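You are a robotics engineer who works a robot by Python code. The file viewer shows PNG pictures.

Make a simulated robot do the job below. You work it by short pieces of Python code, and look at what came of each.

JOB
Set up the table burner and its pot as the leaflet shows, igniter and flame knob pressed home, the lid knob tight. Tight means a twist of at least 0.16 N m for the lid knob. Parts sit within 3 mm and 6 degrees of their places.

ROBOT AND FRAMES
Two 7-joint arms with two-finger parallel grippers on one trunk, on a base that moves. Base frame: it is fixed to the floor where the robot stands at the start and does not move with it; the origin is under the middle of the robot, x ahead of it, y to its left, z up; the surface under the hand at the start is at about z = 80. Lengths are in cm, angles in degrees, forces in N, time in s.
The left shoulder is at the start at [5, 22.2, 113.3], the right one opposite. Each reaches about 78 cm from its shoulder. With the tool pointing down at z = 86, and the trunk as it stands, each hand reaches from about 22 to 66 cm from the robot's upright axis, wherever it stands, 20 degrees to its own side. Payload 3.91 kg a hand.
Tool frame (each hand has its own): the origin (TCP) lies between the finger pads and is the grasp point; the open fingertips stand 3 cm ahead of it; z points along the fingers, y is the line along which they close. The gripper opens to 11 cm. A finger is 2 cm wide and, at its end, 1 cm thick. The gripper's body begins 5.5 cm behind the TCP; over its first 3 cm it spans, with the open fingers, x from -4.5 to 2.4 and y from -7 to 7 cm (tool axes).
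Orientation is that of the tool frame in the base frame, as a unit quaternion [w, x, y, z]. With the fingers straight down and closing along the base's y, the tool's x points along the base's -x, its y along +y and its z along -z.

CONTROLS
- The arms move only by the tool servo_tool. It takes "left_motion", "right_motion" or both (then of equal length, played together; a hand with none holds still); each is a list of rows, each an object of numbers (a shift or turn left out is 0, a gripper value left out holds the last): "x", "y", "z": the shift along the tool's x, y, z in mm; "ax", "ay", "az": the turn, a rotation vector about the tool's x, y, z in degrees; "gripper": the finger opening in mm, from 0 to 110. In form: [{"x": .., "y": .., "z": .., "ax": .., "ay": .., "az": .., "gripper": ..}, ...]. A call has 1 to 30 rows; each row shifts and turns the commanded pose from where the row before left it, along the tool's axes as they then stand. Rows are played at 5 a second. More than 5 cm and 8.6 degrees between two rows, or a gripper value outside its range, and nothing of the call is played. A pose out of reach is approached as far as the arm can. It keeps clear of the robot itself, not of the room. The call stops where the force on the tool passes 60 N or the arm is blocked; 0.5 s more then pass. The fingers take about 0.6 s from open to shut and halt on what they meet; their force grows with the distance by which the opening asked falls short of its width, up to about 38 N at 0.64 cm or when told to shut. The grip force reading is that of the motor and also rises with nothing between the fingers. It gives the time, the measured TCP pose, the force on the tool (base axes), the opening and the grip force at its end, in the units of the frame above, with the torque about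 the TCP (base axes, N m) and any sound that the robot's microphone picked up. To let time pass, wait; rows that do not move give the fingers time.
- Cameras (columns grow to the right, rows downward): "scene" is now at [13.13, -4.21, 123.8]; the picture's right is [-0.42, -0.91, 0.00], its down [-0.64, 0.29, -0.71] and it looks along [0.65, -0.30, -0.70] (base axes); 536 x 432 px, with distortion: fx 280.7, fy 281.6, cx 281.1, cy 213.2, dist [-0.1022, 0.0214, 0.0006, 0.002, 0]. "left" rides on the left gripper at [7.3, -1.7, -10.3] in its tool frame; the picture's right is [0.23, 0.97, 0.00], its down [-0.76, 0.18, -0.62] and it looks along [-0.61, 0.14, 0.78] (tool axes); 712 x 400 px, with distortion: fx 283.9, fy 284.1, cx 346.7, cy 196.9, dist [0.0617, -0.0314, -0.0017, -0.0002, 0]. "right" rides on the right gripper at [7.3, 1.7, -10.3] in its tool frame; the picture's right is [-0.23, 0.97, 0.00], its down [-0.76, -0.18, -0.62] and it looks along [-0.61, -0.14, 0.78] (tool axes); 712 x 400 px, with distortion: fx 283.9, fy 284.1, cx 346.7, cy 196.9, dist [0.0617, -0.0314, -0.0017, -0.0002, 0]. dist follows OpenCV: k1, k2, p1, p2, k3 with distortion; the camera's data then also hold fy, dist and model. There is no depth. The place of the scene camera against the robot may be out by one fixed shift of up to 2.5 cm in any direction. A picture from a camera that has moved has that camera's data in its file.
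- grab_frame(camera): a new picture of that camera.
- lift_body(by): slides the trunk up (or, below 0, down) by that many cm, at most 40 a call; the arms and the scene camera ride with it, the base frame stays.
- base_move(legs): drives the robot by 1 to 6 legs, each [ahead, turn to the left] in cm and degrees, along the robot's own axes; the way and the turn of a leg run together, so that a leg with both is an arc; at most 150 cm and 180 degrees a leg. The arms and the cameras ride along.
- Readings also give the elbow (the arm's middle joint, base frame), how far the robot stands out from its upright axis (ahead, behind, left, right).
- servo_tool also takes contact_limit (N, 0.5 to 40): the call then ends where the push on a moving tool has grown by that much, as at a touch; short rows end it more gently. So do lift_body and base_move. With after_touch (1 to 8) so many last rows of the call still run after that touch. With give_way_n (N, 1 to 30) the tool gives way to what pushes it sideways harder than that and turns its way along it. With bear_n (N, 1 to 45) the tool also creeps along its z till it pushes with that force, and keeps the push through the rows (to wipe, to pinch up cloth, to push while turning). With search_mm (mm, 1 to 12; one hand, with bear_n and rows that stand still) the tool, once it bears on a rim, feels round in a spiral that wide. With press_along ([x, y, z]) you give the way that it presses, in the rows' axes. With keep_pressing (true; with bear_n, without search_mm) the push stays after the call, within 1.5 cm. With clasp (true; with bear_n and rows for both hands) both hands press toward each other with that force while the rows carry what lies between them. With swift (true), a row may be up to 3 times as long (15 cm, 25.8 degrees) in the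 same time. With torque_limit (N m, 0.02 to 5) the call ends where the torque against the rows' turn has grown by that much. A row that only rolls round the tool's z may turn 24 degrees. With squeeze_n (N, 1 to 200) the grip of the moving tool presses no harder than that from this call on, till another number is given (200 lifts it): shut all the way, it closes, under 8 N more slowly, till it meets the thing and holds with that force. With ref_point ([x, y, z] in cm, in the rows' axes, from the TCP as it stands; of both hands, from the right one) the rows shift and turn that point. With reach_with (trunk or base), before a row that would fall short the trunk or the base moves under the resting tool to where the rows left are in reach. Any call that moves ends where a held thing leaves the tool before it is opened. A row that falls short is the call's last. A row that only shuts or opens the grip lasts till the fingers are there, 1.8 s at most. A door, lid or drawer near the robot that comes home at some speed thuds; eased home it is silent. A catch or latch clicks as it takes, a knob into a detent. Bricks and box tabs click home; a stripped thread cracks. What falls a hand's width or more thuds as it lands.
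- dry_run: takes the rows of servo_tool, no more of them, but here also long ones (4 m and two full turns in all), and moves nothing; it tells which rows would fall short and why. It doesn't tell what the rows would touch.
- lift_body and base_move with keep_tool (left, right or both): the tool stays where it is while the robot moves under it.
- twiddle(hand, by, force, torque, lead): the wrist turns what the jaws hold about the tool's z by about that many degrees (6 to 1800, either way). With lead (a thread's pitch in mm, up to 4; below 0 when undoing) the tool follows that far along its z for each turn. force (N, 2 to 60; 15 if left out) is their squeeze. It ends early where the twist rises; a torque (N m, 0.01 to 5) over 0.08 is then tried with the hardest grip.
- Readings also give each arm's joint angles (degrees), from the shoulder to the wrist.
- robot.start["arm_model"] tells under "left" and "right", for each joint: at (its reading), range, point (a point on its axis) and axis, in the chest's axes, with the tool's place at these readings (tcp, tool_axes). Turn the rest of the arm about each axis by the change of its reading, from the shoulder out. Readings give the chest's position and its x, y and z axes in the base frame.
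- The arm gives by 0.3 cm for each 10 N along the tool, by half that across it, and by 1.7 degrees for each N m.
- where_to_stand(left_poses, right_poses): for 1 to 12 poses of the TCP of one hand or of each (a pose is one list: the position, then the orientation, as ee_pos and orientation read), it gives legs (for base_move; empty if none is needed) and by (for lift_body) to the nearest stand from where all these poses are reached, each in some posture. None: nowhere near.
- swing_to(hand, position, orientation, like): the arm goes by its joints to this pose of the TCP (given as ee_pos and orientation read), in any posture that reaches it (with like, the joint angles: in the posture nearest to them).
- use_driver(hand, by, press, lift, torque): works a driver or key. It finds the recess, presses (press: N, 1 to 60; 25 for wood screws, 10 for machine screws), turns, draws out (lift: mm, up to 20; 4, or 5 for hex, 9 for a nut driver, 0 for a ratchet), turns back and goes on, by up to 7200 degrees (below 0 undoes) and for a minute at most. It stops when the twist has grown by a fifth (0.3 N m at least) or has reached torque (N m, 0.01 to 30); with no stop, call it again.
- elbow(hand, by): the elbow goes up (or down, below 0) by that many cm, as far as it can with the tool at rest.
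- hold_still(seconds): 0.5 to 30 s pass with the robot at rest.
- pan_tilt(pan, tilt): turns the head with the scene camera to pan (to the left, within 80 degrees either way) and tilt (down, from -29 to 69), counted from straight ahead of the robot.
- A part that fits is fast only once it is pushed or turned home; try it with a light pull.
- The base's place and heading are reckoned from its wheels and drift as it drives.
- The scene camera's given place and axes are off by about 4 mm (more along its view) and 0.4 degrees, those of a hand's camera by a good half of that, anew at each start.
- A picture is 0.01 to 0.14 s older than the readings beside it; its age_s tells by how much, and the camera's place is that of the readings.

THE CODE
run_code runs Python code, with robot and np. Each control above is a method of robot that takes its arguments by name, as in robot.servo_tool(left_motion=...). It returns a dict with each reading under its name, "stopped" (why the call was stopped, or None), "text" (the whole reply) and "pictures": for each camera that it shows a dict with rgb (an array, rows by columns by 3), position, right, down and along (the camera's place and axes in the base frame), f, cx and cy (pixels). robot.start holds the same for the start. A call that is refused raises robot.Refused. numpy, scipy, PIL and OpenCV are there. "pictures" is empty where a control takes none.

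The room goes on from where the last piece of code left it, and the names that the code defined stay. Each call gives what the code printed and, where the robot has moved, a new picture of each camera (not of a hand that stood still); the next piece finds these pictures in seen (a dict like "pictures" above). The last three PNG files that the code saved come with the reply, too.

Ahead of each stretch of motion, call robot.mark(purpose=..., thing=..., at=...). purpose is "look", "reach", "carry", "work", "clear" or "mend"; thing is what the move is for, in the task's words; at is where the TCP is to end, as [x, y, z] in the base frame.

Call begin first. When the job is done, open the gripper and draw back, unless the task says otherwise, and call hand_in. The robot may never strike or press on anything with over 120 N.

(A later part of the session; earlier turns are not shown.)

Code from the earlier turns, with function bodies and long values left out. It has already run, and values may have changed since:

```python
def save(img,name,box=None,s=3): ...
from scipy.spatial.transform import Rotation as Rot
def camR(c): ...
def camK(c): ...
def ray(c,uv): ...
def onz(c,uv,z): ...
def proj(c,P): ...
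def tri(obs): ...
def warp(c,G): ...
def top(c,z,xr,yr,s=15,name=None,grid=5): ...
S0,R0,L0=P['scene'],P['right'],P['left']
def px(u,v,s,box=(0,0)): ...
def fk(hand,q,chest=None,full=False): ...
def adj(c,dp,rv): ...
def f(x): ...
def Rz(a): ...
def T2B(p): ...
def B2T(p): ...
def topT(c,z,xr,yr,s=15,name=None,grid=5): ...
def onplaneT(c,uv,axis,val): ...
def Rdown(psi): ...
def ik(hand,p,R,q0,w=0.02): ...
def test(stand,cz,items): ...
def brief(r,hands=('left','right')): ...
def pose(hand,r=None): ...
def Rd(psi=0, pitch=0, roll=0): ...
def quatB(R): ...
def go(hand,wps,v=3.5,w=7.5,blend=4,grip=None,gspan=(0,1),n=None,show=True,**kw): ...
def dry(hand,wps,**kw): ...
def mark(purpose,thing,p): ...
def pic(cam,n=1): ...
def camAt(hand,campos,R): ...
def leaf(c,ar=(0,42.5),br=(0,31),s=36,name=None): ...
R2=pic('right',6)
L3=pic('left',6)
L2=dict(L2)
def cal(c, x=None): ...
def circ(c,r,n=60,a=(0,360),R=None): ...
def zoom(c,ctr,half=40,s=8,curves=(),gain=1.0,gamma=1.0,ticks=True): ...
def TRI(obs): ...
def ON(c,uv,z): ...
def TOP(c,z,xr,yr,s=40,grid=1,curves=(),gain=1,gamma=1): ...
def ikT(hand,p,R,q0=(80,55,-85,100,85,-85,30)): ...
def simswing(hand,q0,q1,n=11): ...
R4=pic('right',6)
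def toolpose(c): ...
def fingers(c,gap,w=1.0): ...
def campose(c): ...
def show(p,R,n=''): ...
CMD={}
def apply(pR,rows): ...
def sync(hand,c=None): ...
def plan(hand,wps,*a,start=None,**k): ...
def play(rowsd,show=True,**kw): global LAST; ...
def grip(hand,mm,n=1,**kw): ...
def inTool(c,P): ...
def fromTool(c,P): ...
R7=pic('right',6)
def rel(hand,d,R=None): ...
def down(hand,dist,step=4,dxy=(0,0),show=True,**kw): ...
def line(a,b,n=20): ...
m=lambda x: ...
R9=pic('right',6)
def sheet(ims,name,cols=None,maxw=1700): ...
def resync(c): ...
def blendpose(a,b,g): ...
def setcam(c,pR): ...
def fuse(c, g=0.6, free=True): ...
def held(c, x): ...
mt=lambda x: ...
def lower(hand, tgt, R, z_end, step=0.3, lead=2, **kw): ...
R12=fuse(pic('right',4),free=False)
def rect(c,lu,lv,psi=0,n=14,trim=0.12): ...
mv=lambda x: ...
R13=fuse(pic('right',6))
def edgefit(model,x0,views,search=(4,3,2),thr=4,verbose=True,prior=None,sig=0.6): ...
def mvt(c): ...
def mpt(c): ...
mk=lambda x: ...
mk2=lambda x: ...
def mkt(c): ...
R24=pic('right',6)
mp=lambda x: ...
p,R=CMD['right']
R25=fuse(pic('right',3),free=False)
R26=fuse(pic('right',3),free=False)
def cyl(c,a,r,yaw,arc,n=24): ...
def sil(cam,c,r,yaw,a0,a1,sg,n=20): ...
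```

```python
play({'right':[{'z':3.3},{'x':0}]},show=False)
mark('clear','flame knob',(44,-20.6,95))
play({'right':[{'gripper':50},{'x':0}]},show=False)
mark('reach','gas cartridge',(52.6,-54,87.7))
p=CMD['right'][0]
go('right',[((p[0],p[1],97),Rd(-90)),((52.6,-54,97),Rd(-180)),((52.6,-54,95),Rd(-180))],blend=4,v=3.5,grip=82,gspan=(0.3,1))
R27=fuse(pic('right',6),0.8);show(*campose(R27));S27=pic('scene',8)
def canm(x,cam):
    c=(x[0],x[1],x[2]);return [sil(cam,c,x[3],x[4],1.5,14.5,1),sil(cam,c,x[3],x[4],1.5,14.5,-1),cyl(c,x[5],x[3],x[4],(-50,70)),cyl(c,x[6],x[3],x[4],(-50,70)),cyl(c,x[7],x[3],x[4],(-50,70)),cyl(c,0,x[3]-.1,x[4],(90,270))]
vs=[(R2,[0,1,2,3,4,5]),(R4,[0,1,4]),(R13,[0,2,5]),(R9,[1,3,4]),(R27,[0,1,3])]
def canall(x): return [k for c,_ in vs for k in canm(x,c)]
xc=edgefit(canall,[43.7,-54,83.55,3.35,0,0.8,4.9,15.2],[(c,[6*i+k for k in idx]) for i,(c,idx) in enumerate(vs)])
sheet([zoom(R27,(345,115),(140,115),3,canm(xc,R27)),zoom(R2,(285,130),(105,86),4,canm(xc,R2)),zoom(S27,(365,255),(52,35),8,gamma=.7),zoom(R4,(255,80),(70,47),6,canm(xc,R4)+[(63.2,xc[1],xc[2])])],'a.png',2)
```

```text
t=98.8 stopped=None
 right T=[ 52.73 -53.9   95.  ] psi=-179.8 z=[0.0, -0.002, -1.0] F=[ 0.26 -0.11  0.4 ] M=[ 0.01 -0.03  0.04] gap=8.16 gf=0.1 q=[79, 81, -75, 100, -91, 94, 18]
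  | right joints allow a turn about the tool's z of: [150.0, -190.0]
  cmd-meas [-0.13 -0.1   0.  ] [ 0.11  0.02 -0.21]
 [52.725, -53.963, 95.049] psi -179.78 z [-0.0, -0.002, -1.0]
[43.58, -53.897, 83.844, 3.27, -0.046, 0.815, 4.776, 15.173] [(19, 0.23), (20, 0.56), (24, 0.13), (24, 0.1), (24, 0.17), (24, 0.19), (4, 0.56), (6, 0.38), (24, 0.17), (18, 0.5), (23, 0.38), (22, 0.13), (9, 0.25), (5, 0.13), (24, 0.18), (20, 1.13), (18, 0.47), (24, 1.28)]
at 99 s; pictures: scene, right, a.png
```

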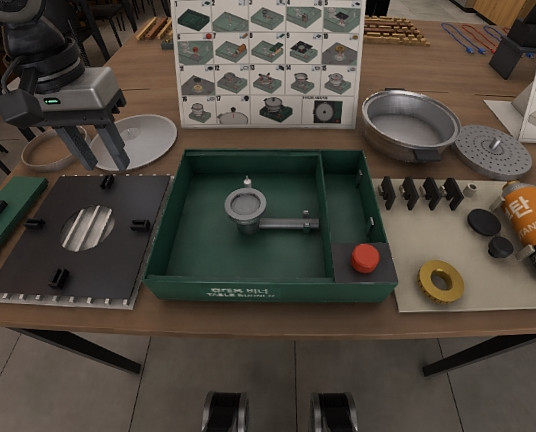

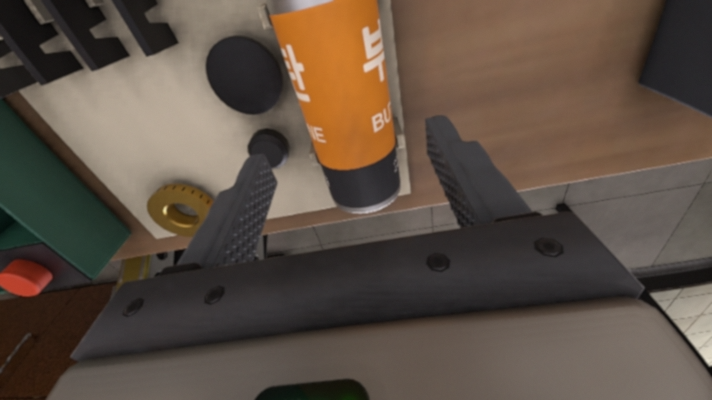

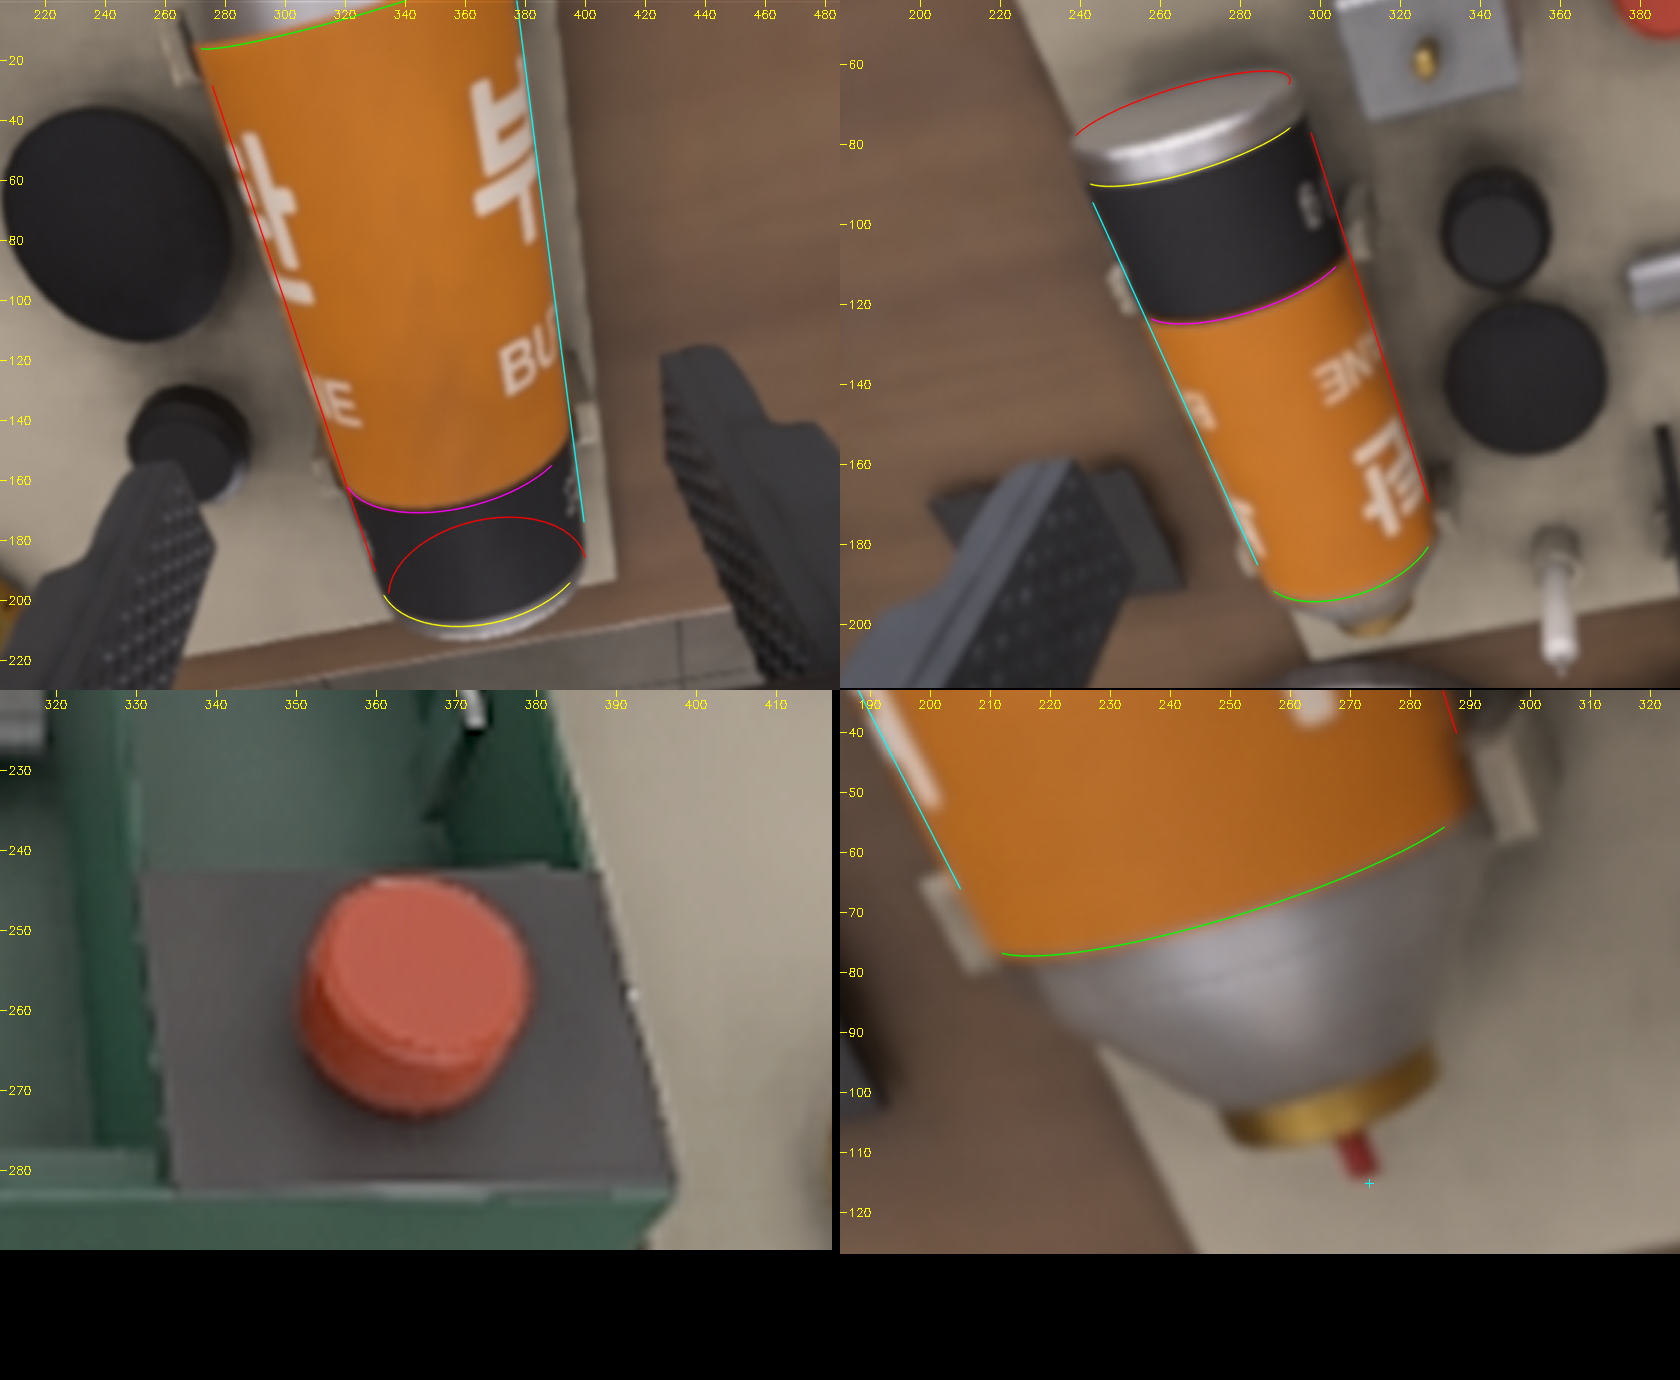

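```python
x27=edgefit(lambda x:canm([x[0],x[1],83.8,x[2],x[3],0.815,4.776,15.173],R27),[43.58,-53.9,3.29,0],[(R27,[0,1,3,4])])
go('right',[((52.6,-53.92,91),Rd(-180)),((52.6,-53.92,87.85),Rd(-180))],v=2.5,contact_limit=5,show=False)
grip('right',0,squeeze_n=200)
R28=fuse(pic('right',4));show(*campose(R28))
mark('carry','gas cartridge',(57.8,-20.7,90))
play({'right':[{'z':-3},{'z':-4},{'z':-3}]+[{'x':0}]*5})
R29=fuse(pic('right',4));show(*campose(R29))
def cant(c): 
    def f(x):
        p,R=campose(c);cc=fromTool(c,[x[0],x[1],x[2]]);yaw=np.degrees(np.arctan2(R[1,0],R[0,0]))+x[3]
        return canm([*cc,3.29,yaw,0.815,4.776,15.173],c)
    return f
xt=edgefit(cant(R29),[-9,0,4.1,0],[(R29,[0,1,3,4])],prior=[1,1,.3,2])
sheet([zoom(R28,(345,115),(140,115),3,cant(R28)(xt)),zoom(R29,(345,115),(140,115),3,cant(R29)(xt))],'a.png',2)
```

```text
[43.695, -53.863, 3.296, 0.259] [(20, 0.34), (18, 0.33), (24, 0.13), (15, 0.34)]
t=103.1 stopped=None
 right T=[ 52.51 -53.81  87.96] psi=179.9 z=[-0.0, 0.002, -1.0] F=[ 0.77 -1.42  0.3 ] M=[0.   0.04 0.02] gap=6.03 gf=38.0 q=[74, 81, -84, 99, -94, 81, 19]
  | right joints allow a turn about the tool's z of: [150.0, -190.0]
  cmd-meas [ 0.09 -0.11 -0.11] [-0.11 -0.02  0.13]
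 [52.514, -53.829, 87.862] psi 179.90 z [0.0008, 0.0003, -1.0]
t=104.8 stopped=None
 right T=[ 52.45 -53.96  88.8 ] psi=179.9 z=[0.0, 0.0, -1.0] F=[-0.65  0.28 -2.5 ] M=[ 0.01 -0.01 -0.04] gap=6.03 gf=38.2 q=[75, 81, -83, 99, -94, 82, 19]
  | right joints allow a turn about the tool's z of: [150.0, -190.0]
  cmd-meas [0.08 0.11 0.06] [ 0.01 -0.04  0.05]
 [52.518, -53.903, 88.772] psi 179.90 z [0.0005, -0.0006, -1.0]
[-8.8, 0.0, 4.008, 0.168] [(18, 0.59), (19, 0.56), (24, 0.13), (20, 0.11)]
at 105 s; pictures: scene, right, a.png
```

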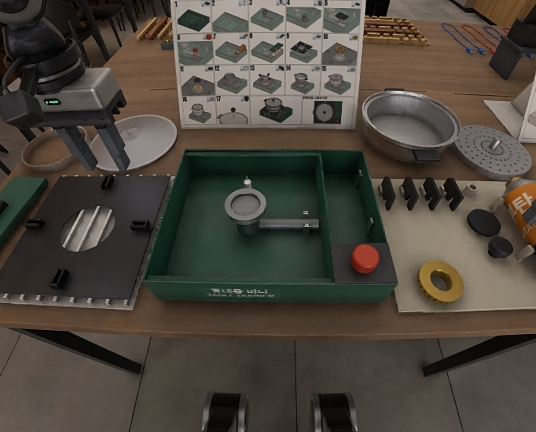

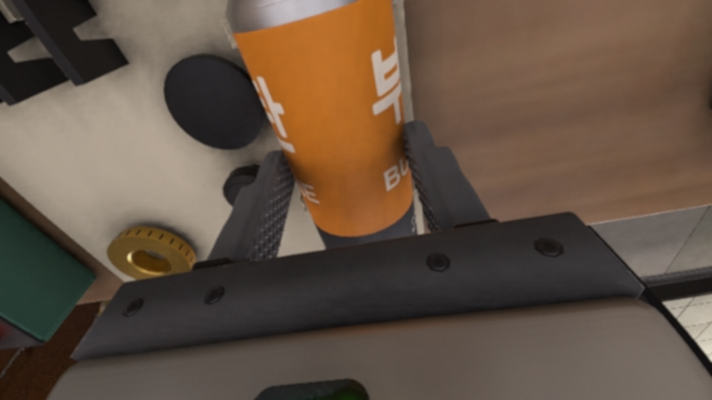

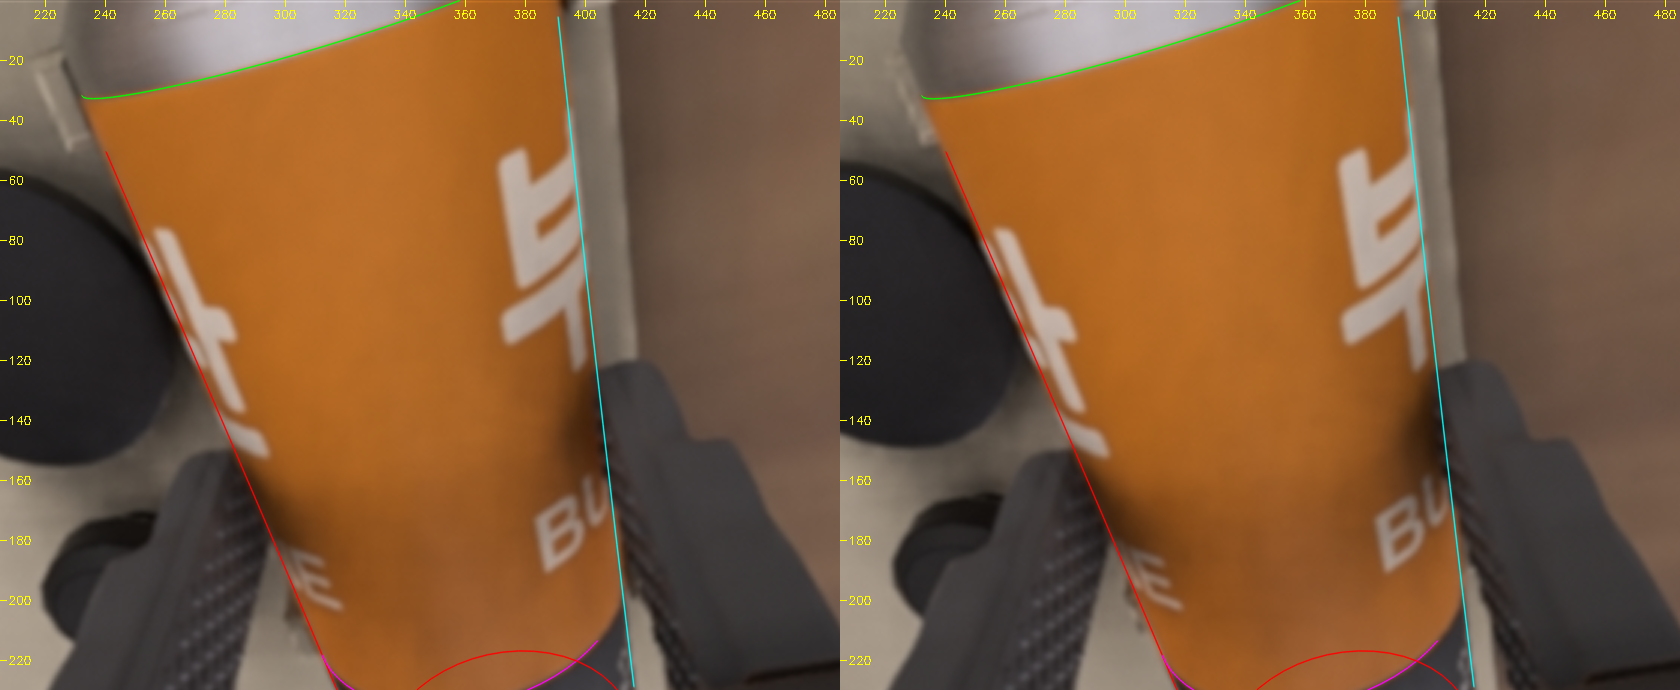

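```python
p=CMD['right'][0]
wps=[((p[0],p[1],95),Rd(-180)),((53.5,-49,99.5),Rd(-150)),((57.2,-24,99.5),Rd(-25)),((57.7,-20.7,98.3),Rd(0.2)),((57.7,-20.7,95.3),Rd(0.2))]
rows=plan('right',wps,v=3.5,w=8.3,blend=2);print(len(rows))
play({'right':rows})
R30=fuse(pic('right',6),0.8);S30=pic('scene',8);L30=pic('left',4);show(*campose(R30))
xt2=edgefit(cant(R30),xt,[(R30,[0,1,3,4])],prior=[1,1,.3,2])
ends=[fromTool(R30,[xt2[0],xt2[1],xt2[2]]),fromTool(R30,[xt2[0]+19.52,xt2[1],xt2[2]])];print(ends)
bay=rect((56.98,-20.7,87.05),19.85,7.7,0,trim=0)
sheet([zoom(R30,(345,115),(140,115),3,bay,gamma=.7),zoom(S30,(355,205),(84,69),5,bay+ends,gamma=.7)],'a.png',2)
```

```text
26
t=110.4 stopped=None
 right T=[ 57.71 -20.66  95.2 ] psi=-0.0 z=[0.004, 0.001, -1.0] F=[ 0.69  0.7  -3.3 ] M=[-0.04 -0.01  0.  ] gap=6.03 gf=37.9 q=[84, 32, -81, 99, -94, 97, -114]
  | right joints allow a turn about the tool's z of: [290.0, -50.0]
  cmd-meas [-0.01 -0.04  0.1 ] [-0.04  0.23  0.23]
 [57.768, -20.649, 95.225] psi -0.02 z [0.0021, 0.0009, -1.0]
[-8.802, -0.01, 4.038, 0.081] [(17, 0.75), (20, 0.9), (24, 0.1), (20, 0.1)]
[array([ 66.58, -20.66,  91.21]), array([ 47.06, -20.65,  91.16])]
at 110 s; pictures: scene, right, a.png
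```

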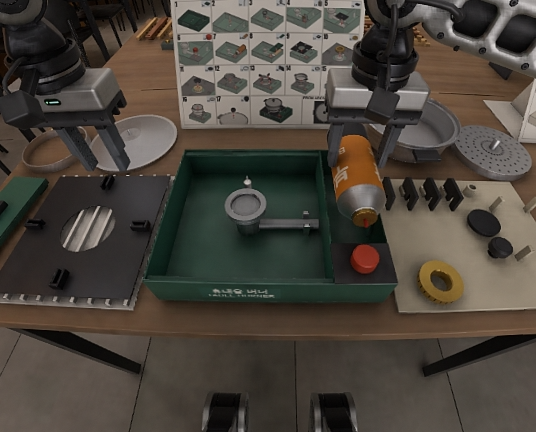

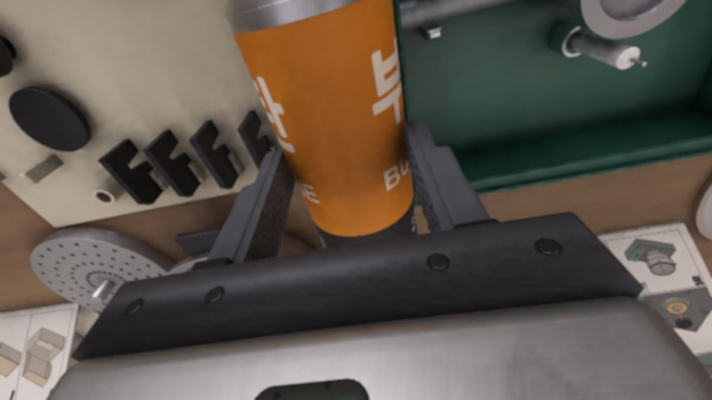

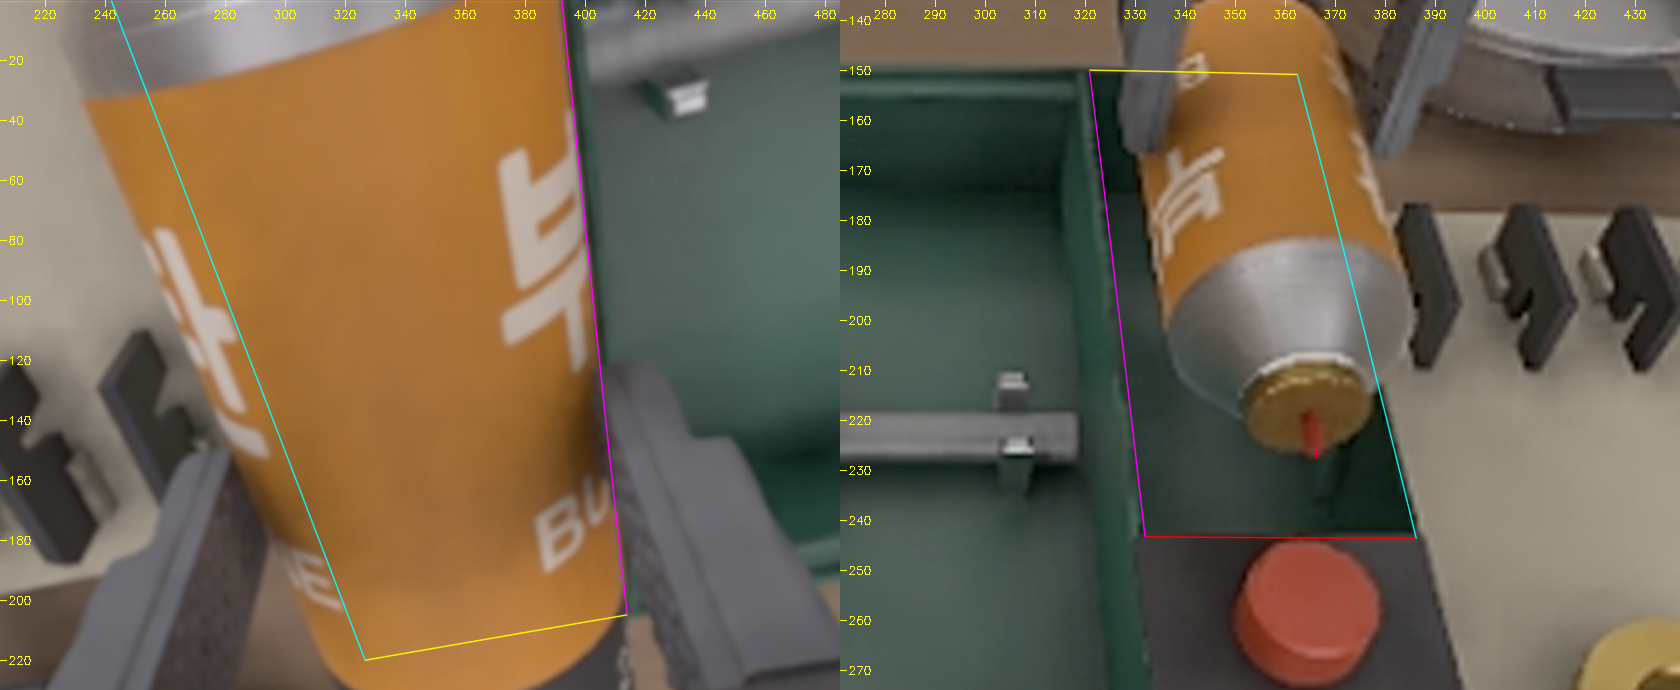

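```python
zs=[]
mb=lambda x:[line((x[0],-14,x[1]),(x[0],4,x[1]),30)]
for n,c in dict(R30=R30,R2=R2,L2=L2,L3=L3,S27=S27,R7=R7,R12=R12).items():
    print(n,cal(c)['position'],end=' ');edgefit(lambda x:mb([x[0],87.05]),[67.1],[(c,None)],search=(3,2,1.5))
sheet([TOP(R30,87.05,(62,70),(-22,-4),s=45,gamma=.7),TOP(S27,87.05,(62,70),(-26,-8),s=45,gamma=.7),TOP(L2,87.05,(62,70),(-22,-4),s=45,gamma=.7),TOP(S27,87.3,(43,51),(-26,-8),s=45,gamma=.7)],'a.png',2)
```

```text
R30 [ 50.38 -18.87 105.48] [66.875] [(26, 0.51)]
R2 [ 36.61 -42.97 117.88] [66.939] [(19, 0.24)]
L2 [ 46.08 -12.39 116.49] [66.902] [(30, 0.19)]
L3 [ 47.86  13.56 107.22] [66.965] [(25, 0.14)]
S27 [ 26.5   -9.72 120.3 ] [66.759] [(30, 0.26)]
R7 [ 50.94  -2.2  101.23] [67.188] [(5, 0.05)]
R12 [46.87 -2.28 98.34] [67.1] [(0, None)]
at 110 s; pictures: a.png
```

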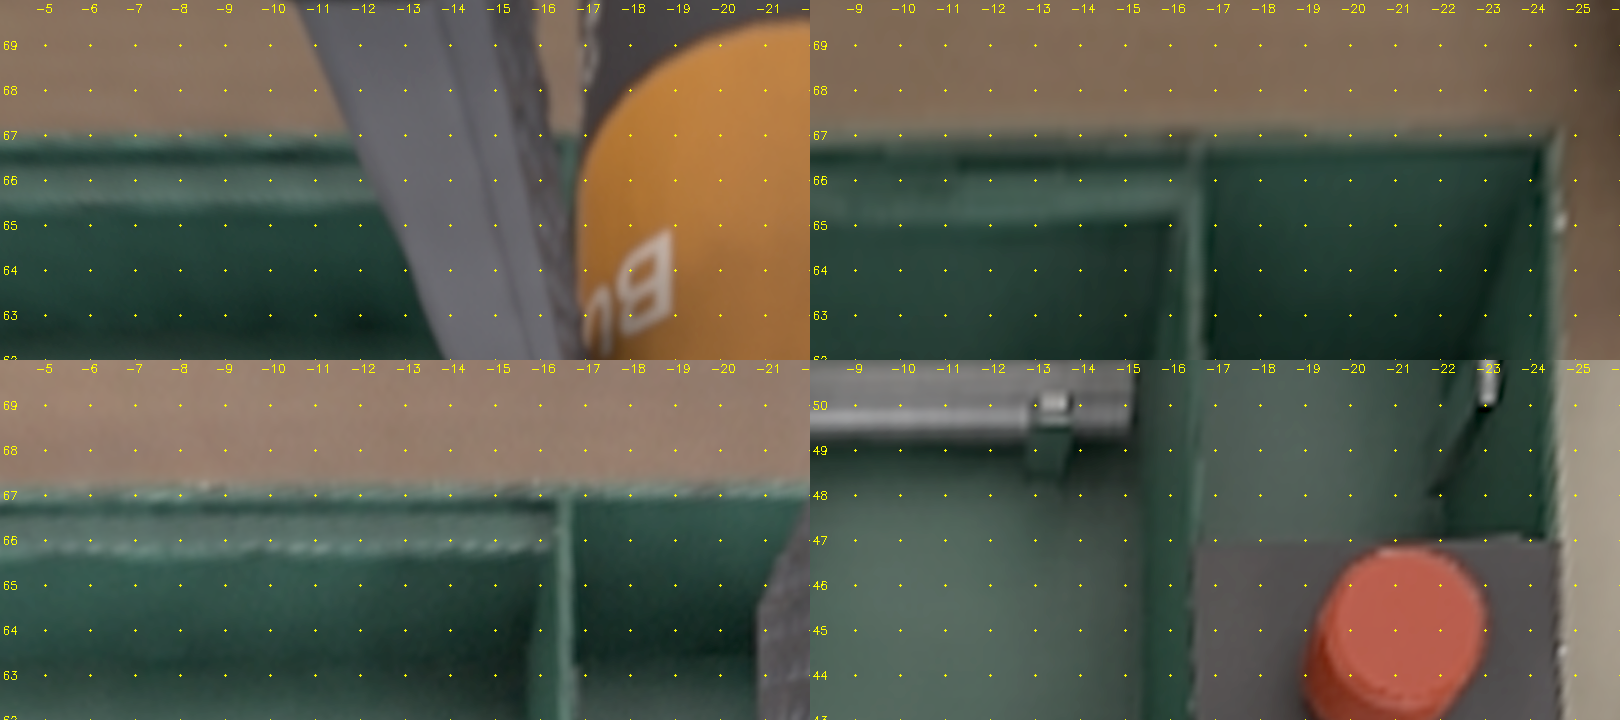

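```python
p,R=CMD['right'];show(p,R)
def rows_to(hand,targets):
    pp,RR=CMD[hand];rows=[]
    for p,R in targets:
        R=RR if R is None else R;d=RR.T@(np.array(p)-pp)*10;a=np.degrees(Rot.from_matrix(RR.T@R).as_rotvec())
        rows.append({k:round(float(x),3) for k,x in zip(('x','y','z','ax','ay','az'),[*d,*a])});pp,RR=np.array(p,float),R
    return rows
zs=np.arange(p[2]-0.4,88.9,-0.4)
tg=[((p[0]+0.12*np.clip((93.4-z)/1.2,0,1),p[1],z),blendpose((p,R),(p,Rd(0.2)),min(1,(i+1)/3))[1]) for i,z in enumerate(zs)]
play({'right':rows_to('right',tg)},contact_limit=4)
R31=fuse(pic('right',4),free=False);S31=pic('scene',8);show(*campose(R31))
xt3=edgefit(cant(R31),xt,[(R31,[0,1,3,4])],prior=[1,1,.3,2])
ends=[fromTool(R31,[xt3[0],xt3[1],xt3[2]]),fromTool(R31,[xt3[0]+19.52,xt3[1],xt3[2]])];print(ends)
sheet([zoom(R31,(345,115),(140,115),3,gamma=.7),zoom(S31,(355,205),(84,69),5,ends,gamma=.7)],'a.png',2)
```

```text
[57.76, -20.654, 95.233] psi 0.01 z [0.0019, 0.0008, -1.0]
t=113.9 stopped=stopped in row 15 (right hand): the force on the tool changed by as much as was asked; the commanded pose now lies on the row's line, as far along as the tool got
 right T=[ 57.82 -20.73  90.17] psi=0.5 z=[0.002, 0.0, -1.0] F=[ 0.17  0.39 -1.2 ] M=[-0.04  0.01  0.02] gap=6.03 gf=38.2 q=[80, 33, -84, 98, -99, 92, -115]
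  | right joints allow a turn about the tool's z of: [290.0, -50.0]
  | stopped in row 15 (right hand): the force on the tool changed by as much as was asked; the commanded pose now lies on the row's line, as far along as the tool got
  cmd-meas [0. 0. 0.] [0. 0. 0.]
 [57.89, -20.732, 90.117] psi 0.41 z [0.0013, 0.0005, -1.0]
[-8.805, -0.018, 4.025, 0.222] [(19, 0.55), (20, 1.3), (24, 0.25), (21, 0.06)]
[array([ 66.7 , -20.69,  86.1 ]), array([ 47.18, -20.82,  86.08])]
at 114 s; pictures: scene, right, a.png
```

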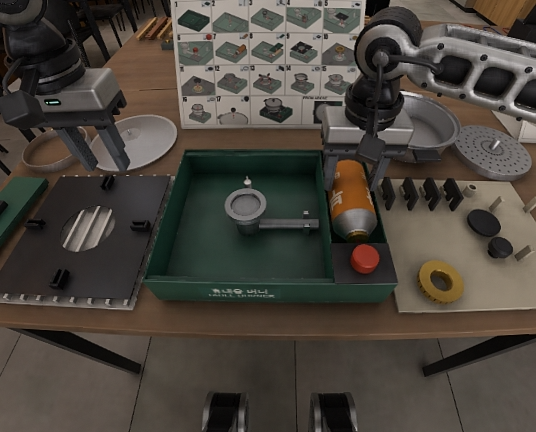

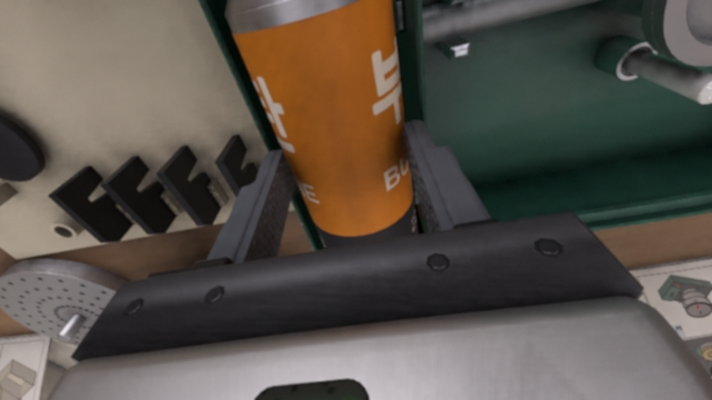

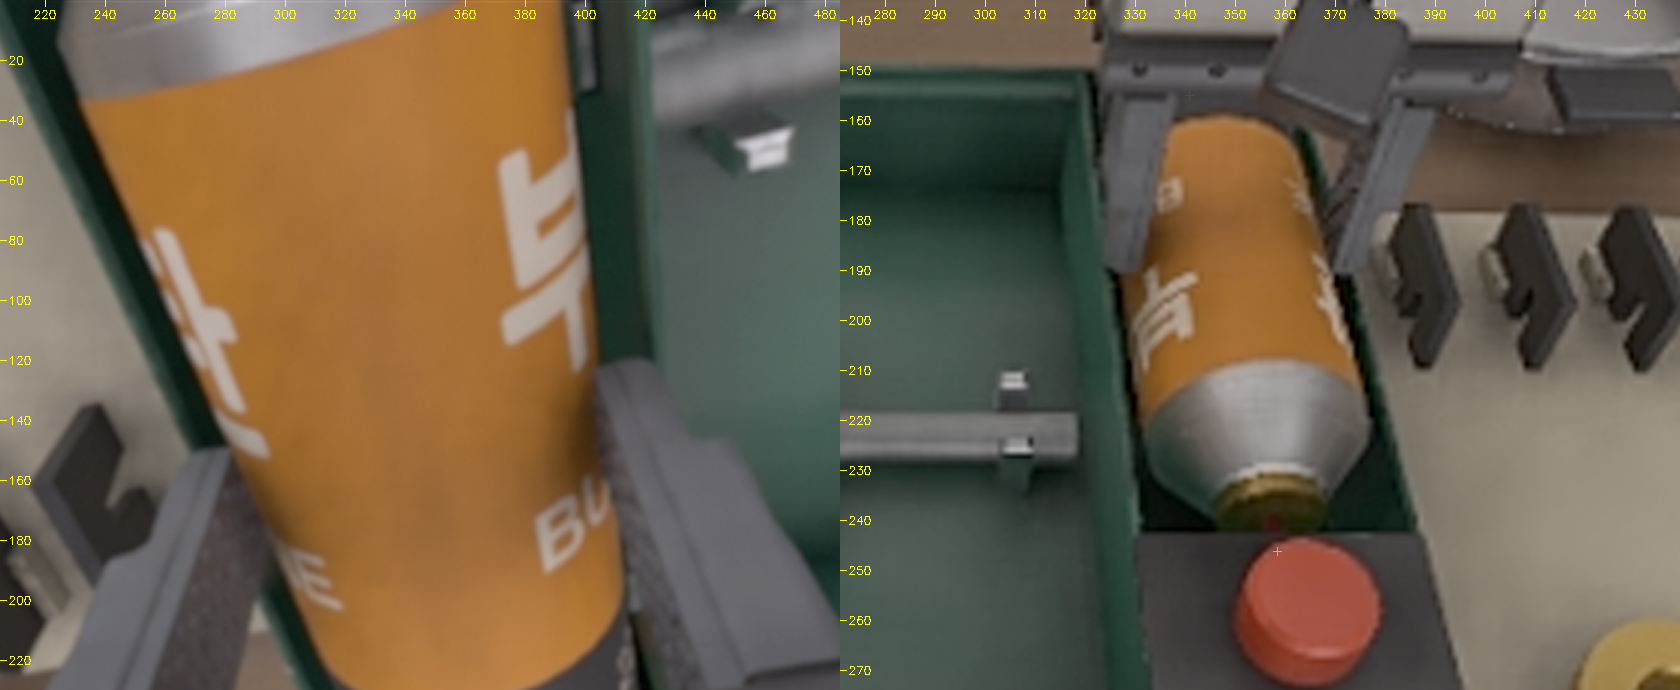

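```python
CMD['right']=campose(R31)
mark('clear','gas cartridge',(52,-41,98))
play({'right':[{'gripper':70},{'x':0},{'x':0}]})
R32=fuse(pic('right',3),free=False)
p=CMD['right'][0]
# both hands move together: the right draws back, the left goes over the cover's handle
hd=ON(L3,(649,148),83.5);print('handle',hd)
sheet([TOP(L3,82,(43,68),(36,52),s=28),TOP(L3,83.6,(43,68),(36,52),s=28),TOP(L2,82,(43,68),(36,52),s=28),zoom(R32,(345,115),(75,115),3,gamma=.7)],'a.png',4,1800)
S0['cam']='scene'
```

```text
t=114.9 stopped=None
 right T=[ 57.75 -20.78  90.2 ] psi=0.5 z=[0.002, 0.0, -1.0] F=[0.64 0.57 0.6 ] M=[-0.04 -0.01 -0.02] gap=7.04 gf=0.2 q=[80, 33, -84, 99, -99, 92, -115]
  | right joints allow a turn about the tool's z of: [290.0, -50.0]
  cmd-meas [ 0.14  0.05 -0.08] [ 0.01  0.04 -0.05]
handle [54.61 43.53 83.5 ]
at 115 s; pictures: scene, right, a.png
```

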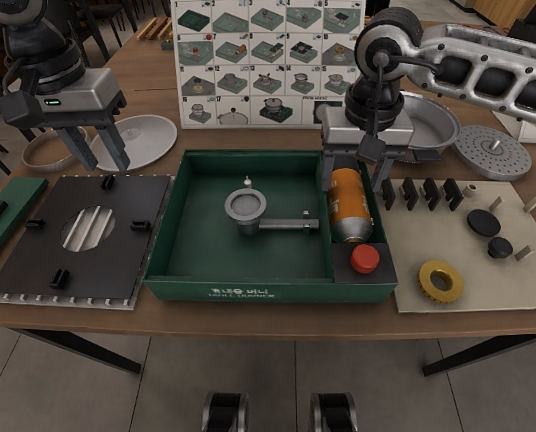

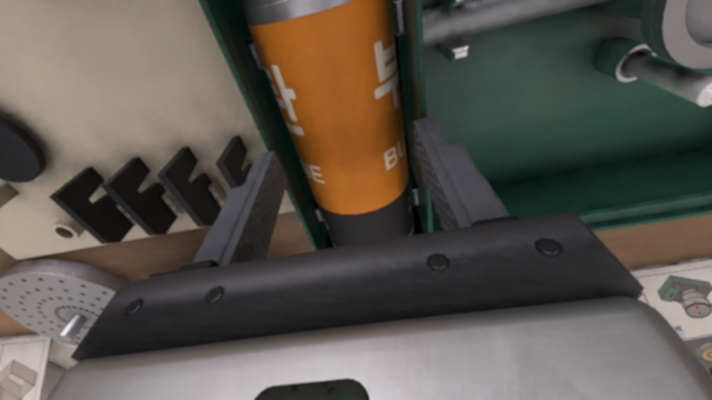

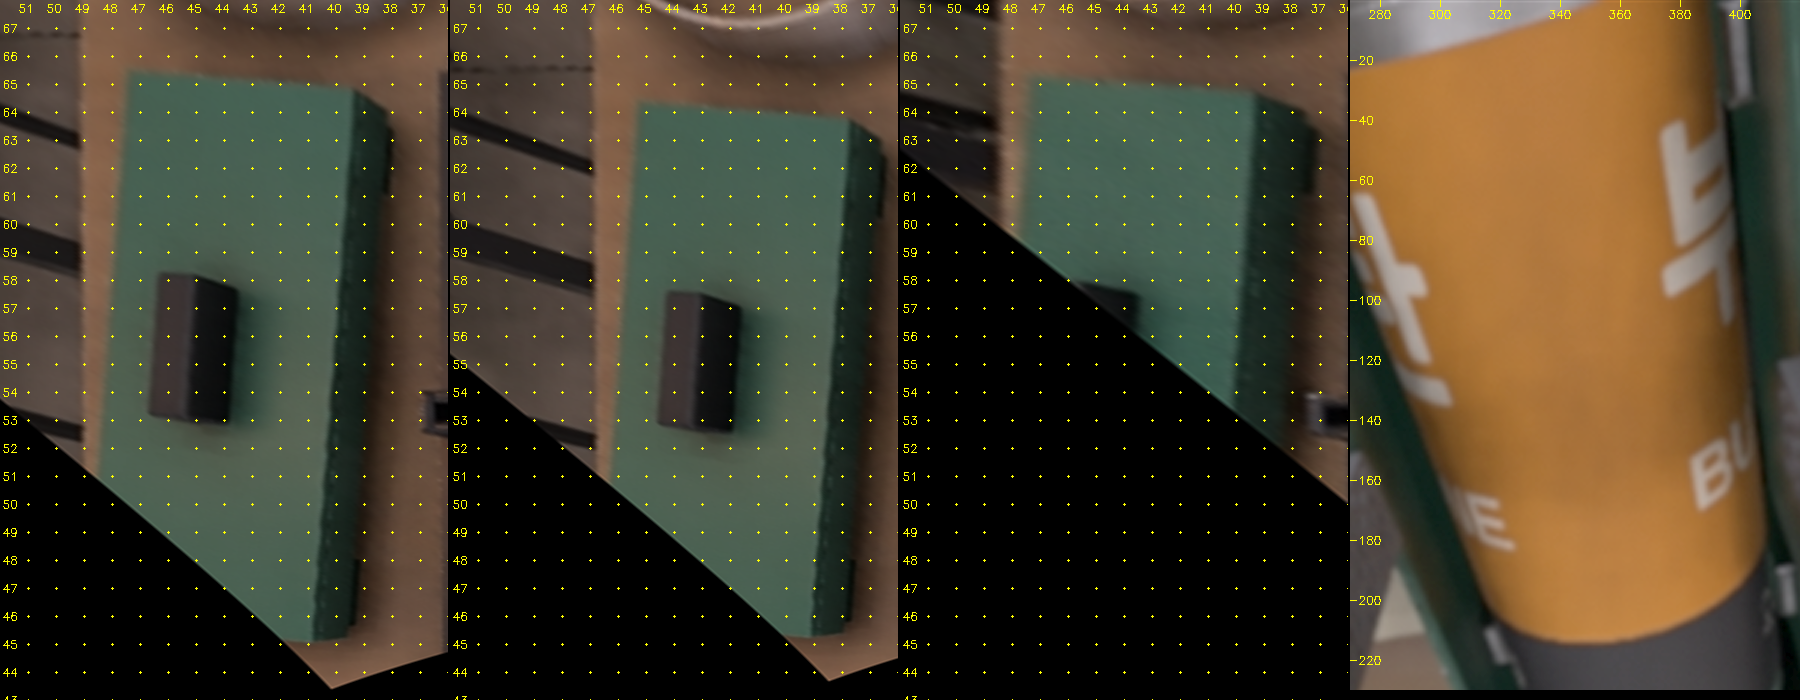

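```python
xt4=edgefit(lambda x:canm([x[0],x[1],x[2],3.29,180+x[3],0.815,4.776,15.173],R32),[66.7,-20.7,84.1,0],[(R32,[0,1,3,4])])
CMD['left']=blendpose(campose(fuse(pic('left',1),free=False)),CMD['left'],0.5)
p=CMD['right'][0]
rr=plan('right',[((p[0],p[1],97),Rd(0)),((50,-42,98),Rd(-10))],v=3,blend=4)
rl=plan('left',[((55.2,43.9,97),Rd(-4)),((55.2,43.9,91),Rd(-4))],v=3.5,blend=4,grip=34)
mark('reach','cartridge cover',(55.2,43.9,85.3))
play({'right':rr,'left':rl})
L33=fuse(pic('left',6),0.8);R33=fuse(pic('right',4),0.8);S33=pic('scene',8);show(*campose(L33))
def cov(x): return rect(x[:3],x[3],x[4],x[5],trim=0.05,n=24)+rect([x[0],x[1],x[6]],x[7],x[8],x[5])
xg=edgefit(cov,[55.2,44,82.1,20,8.1,-4,83.7,4.9,1.2],[(L33,[1,2,3,4,5,6,7]),(L3,[1,2,3,4,6,7]),(L2,[1,2,3])])
sheet([zoom(L33,(345,115),(140,115),3,cov(xg),gamma=.7),zoom(L3,(620,125),(93,115),3,cov(xg),gamma=.7)],'a.png',2)
```

```text
[66.667, -20.69, 84.233, -0.1] [(20, 0.52), (19, 1.04), (24, 0.19), (19, 0.08)]
t=117.8 stopped=None
 right T=[ 49.86 -41.87  98.21] psi=-10.1 z=[0.0, -0.002, -1.0] F=[-0.2   0.24  0.1 ] M=[ 0.01 -0.01  0.03] gap=7.04 gf=0.0 q=[82, 75, -73, 119, -87, 99, -126]
 left T=[55.32 44.1  90.99] psi=-4.1 z=[-0.002, -0.002, -1.0] F=[ 0.45 -0.04 -0.2 ] M=[-0.02 -0.02 -0.04] gap=3.37 gf=0.1 q=[77, 76, -80, 74, 88, -87, -7]
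  | left joints allow a turn about the tool's z of: [160.0, -170.0]
  | right joints allow a turn about the tool's z of: [290.0, -40.0]
  cmd-meas [ 0.14 -0.13 -0.21] [0.11 0.01 0.14]
  cmd-meas [-0.12 -0.2   0.01] [ 0.13 -0.1   0.13]
 [55.24, 44.067, 90.96] psi -4.15 z [-0.0017, -0.0025, -1.0]
[55.293, 44.404, 81.8, 20.046, 8.156, -4.461, 83.081, 4.996, 1.442] [(13, 0.27), (19, 0.13), (18, 0.11), (14, 0.19), (12, 0.31), (14, 0.22), (14, 0.25), (24, 0.14), (24, 0.3), (18, 0.08), (14, 0.49), (14, 0.3), (14, 0.09), (14, 0.08), (24, 0.82), (4, 1.12)]
at 118 s; pictures: scene, right, left, a.png
```

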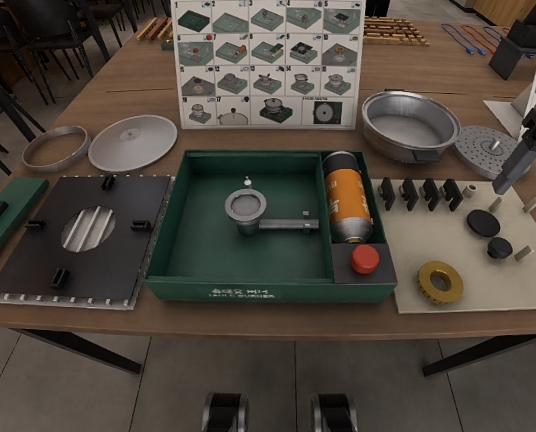

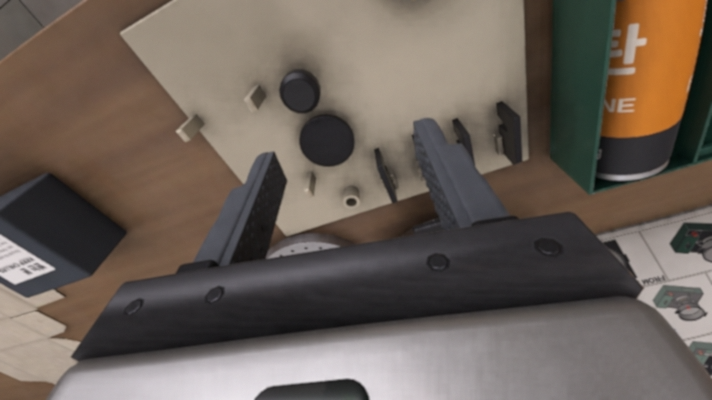

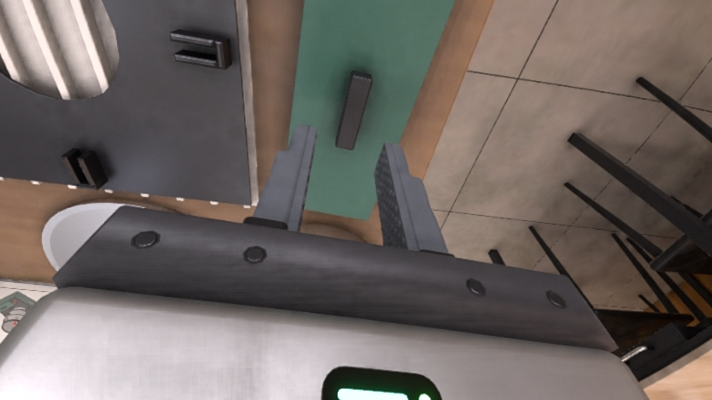

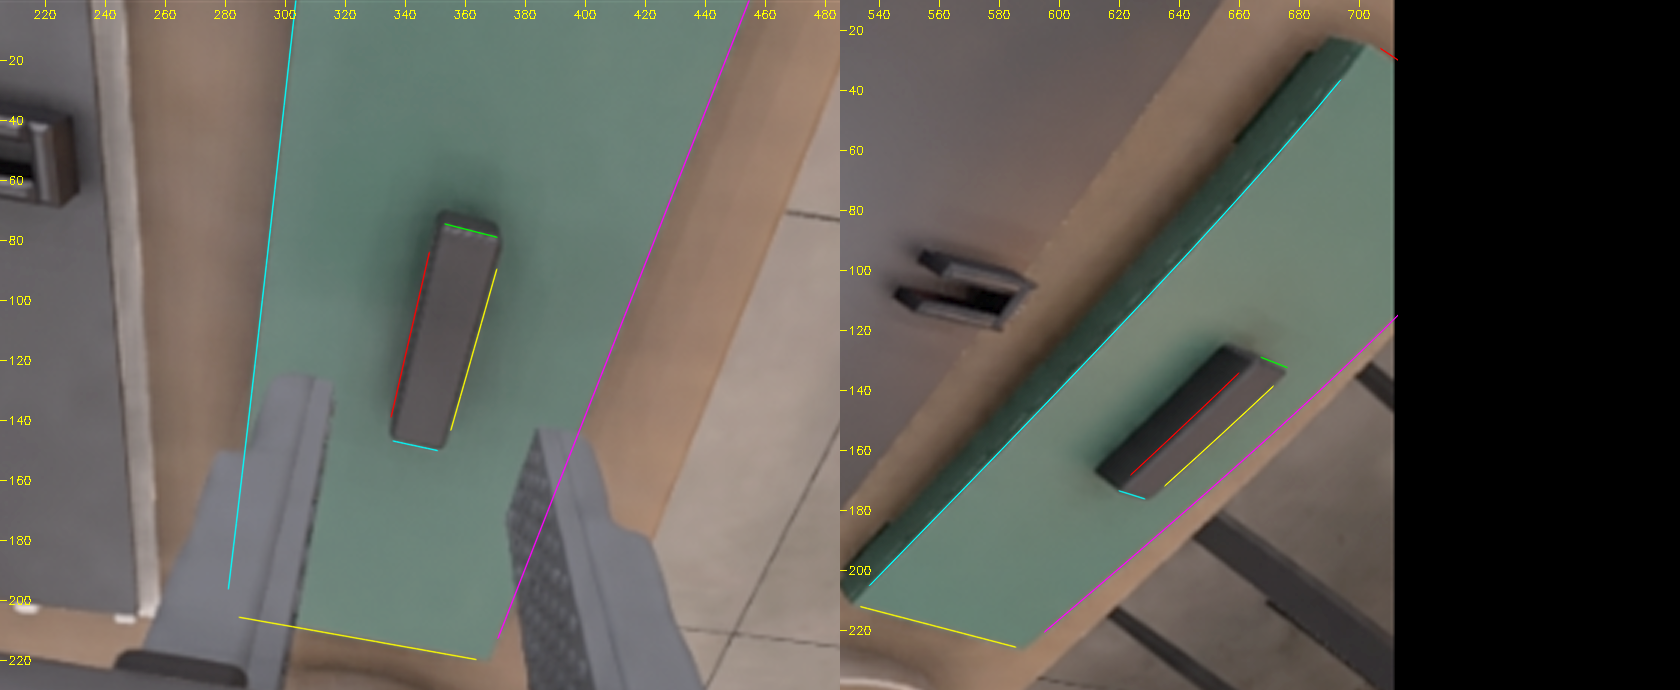

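```python
Rg=Rd(xg[5])
go('left',[((55.29,44.4,88),Rg),((55.29,44.4,85.15),Rg)],v=2,contact_limit=4)
grip('left',0,squeeze_n=30)
L34=fuse(pic('left',4));show(*campose(L34))
def covt(c):
    def f(x):
        return [fromTool(c,k) for k in rect(x[:3],20.05,8.15,x[3],trim=0.05,n=24)+rect([x[0],x[1],x[2]-1.28],5.0,1.42,x[3])]
    return f
xt=edgefit(covt(L34),[0,0,3.35,0],[(L34,[1,3,4,6])],prior=[1,1,.3,2])
sheet([zoom(L34,(345,115),(140,115),3,covt(L34)(xt),gamma=.7)],'a.png')
```

```text
t=120.6 stopped=None
 left T=[55.28 44.35 85.04] psi=-4.1 z=[-0.002, -0.002, -1.0] F=[0.91 0.14 0.7 ] M=[0.   0.   0.01] gap=3.37 gf=0.2 q=[70, 74, -82, 71, 88, -78, -8]
  | left joints allow a turn about the tool's z of: [160.0, -180.0]
  cmd-meas [0.01 0.05 0.11] [ 0.13 -0.1  -0.33]
t=122.0 stopped=None
 left T=[55.22 44.22 85.11] psi=-4.1 z=[-0.001, 0.006, -1.0] F=[ 0.22 -0.02  0.4 ] M=[ 0.01 -0.04  0.03] gap=1.35 gf=25.1 q=[70, 74, -82, 72, 88, -78, -7]
  | left joints allow a turn about the tool's z of: [160.0, -180.0]
  cmd-meas [0.07 0.18 0.04] [-0.34 -0.05 -0.33]
 [55.234, 44.234, 85.117] psi -4.23 z [-0.002, 0.0045, -1.0]
[-0.012, -0.009, 3.307, -0.011] [(17, 0.16), (14, 0.16), (10, 0.17), (14, 0.24)]
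at 122 s; pictures: scene, left, a.png
```

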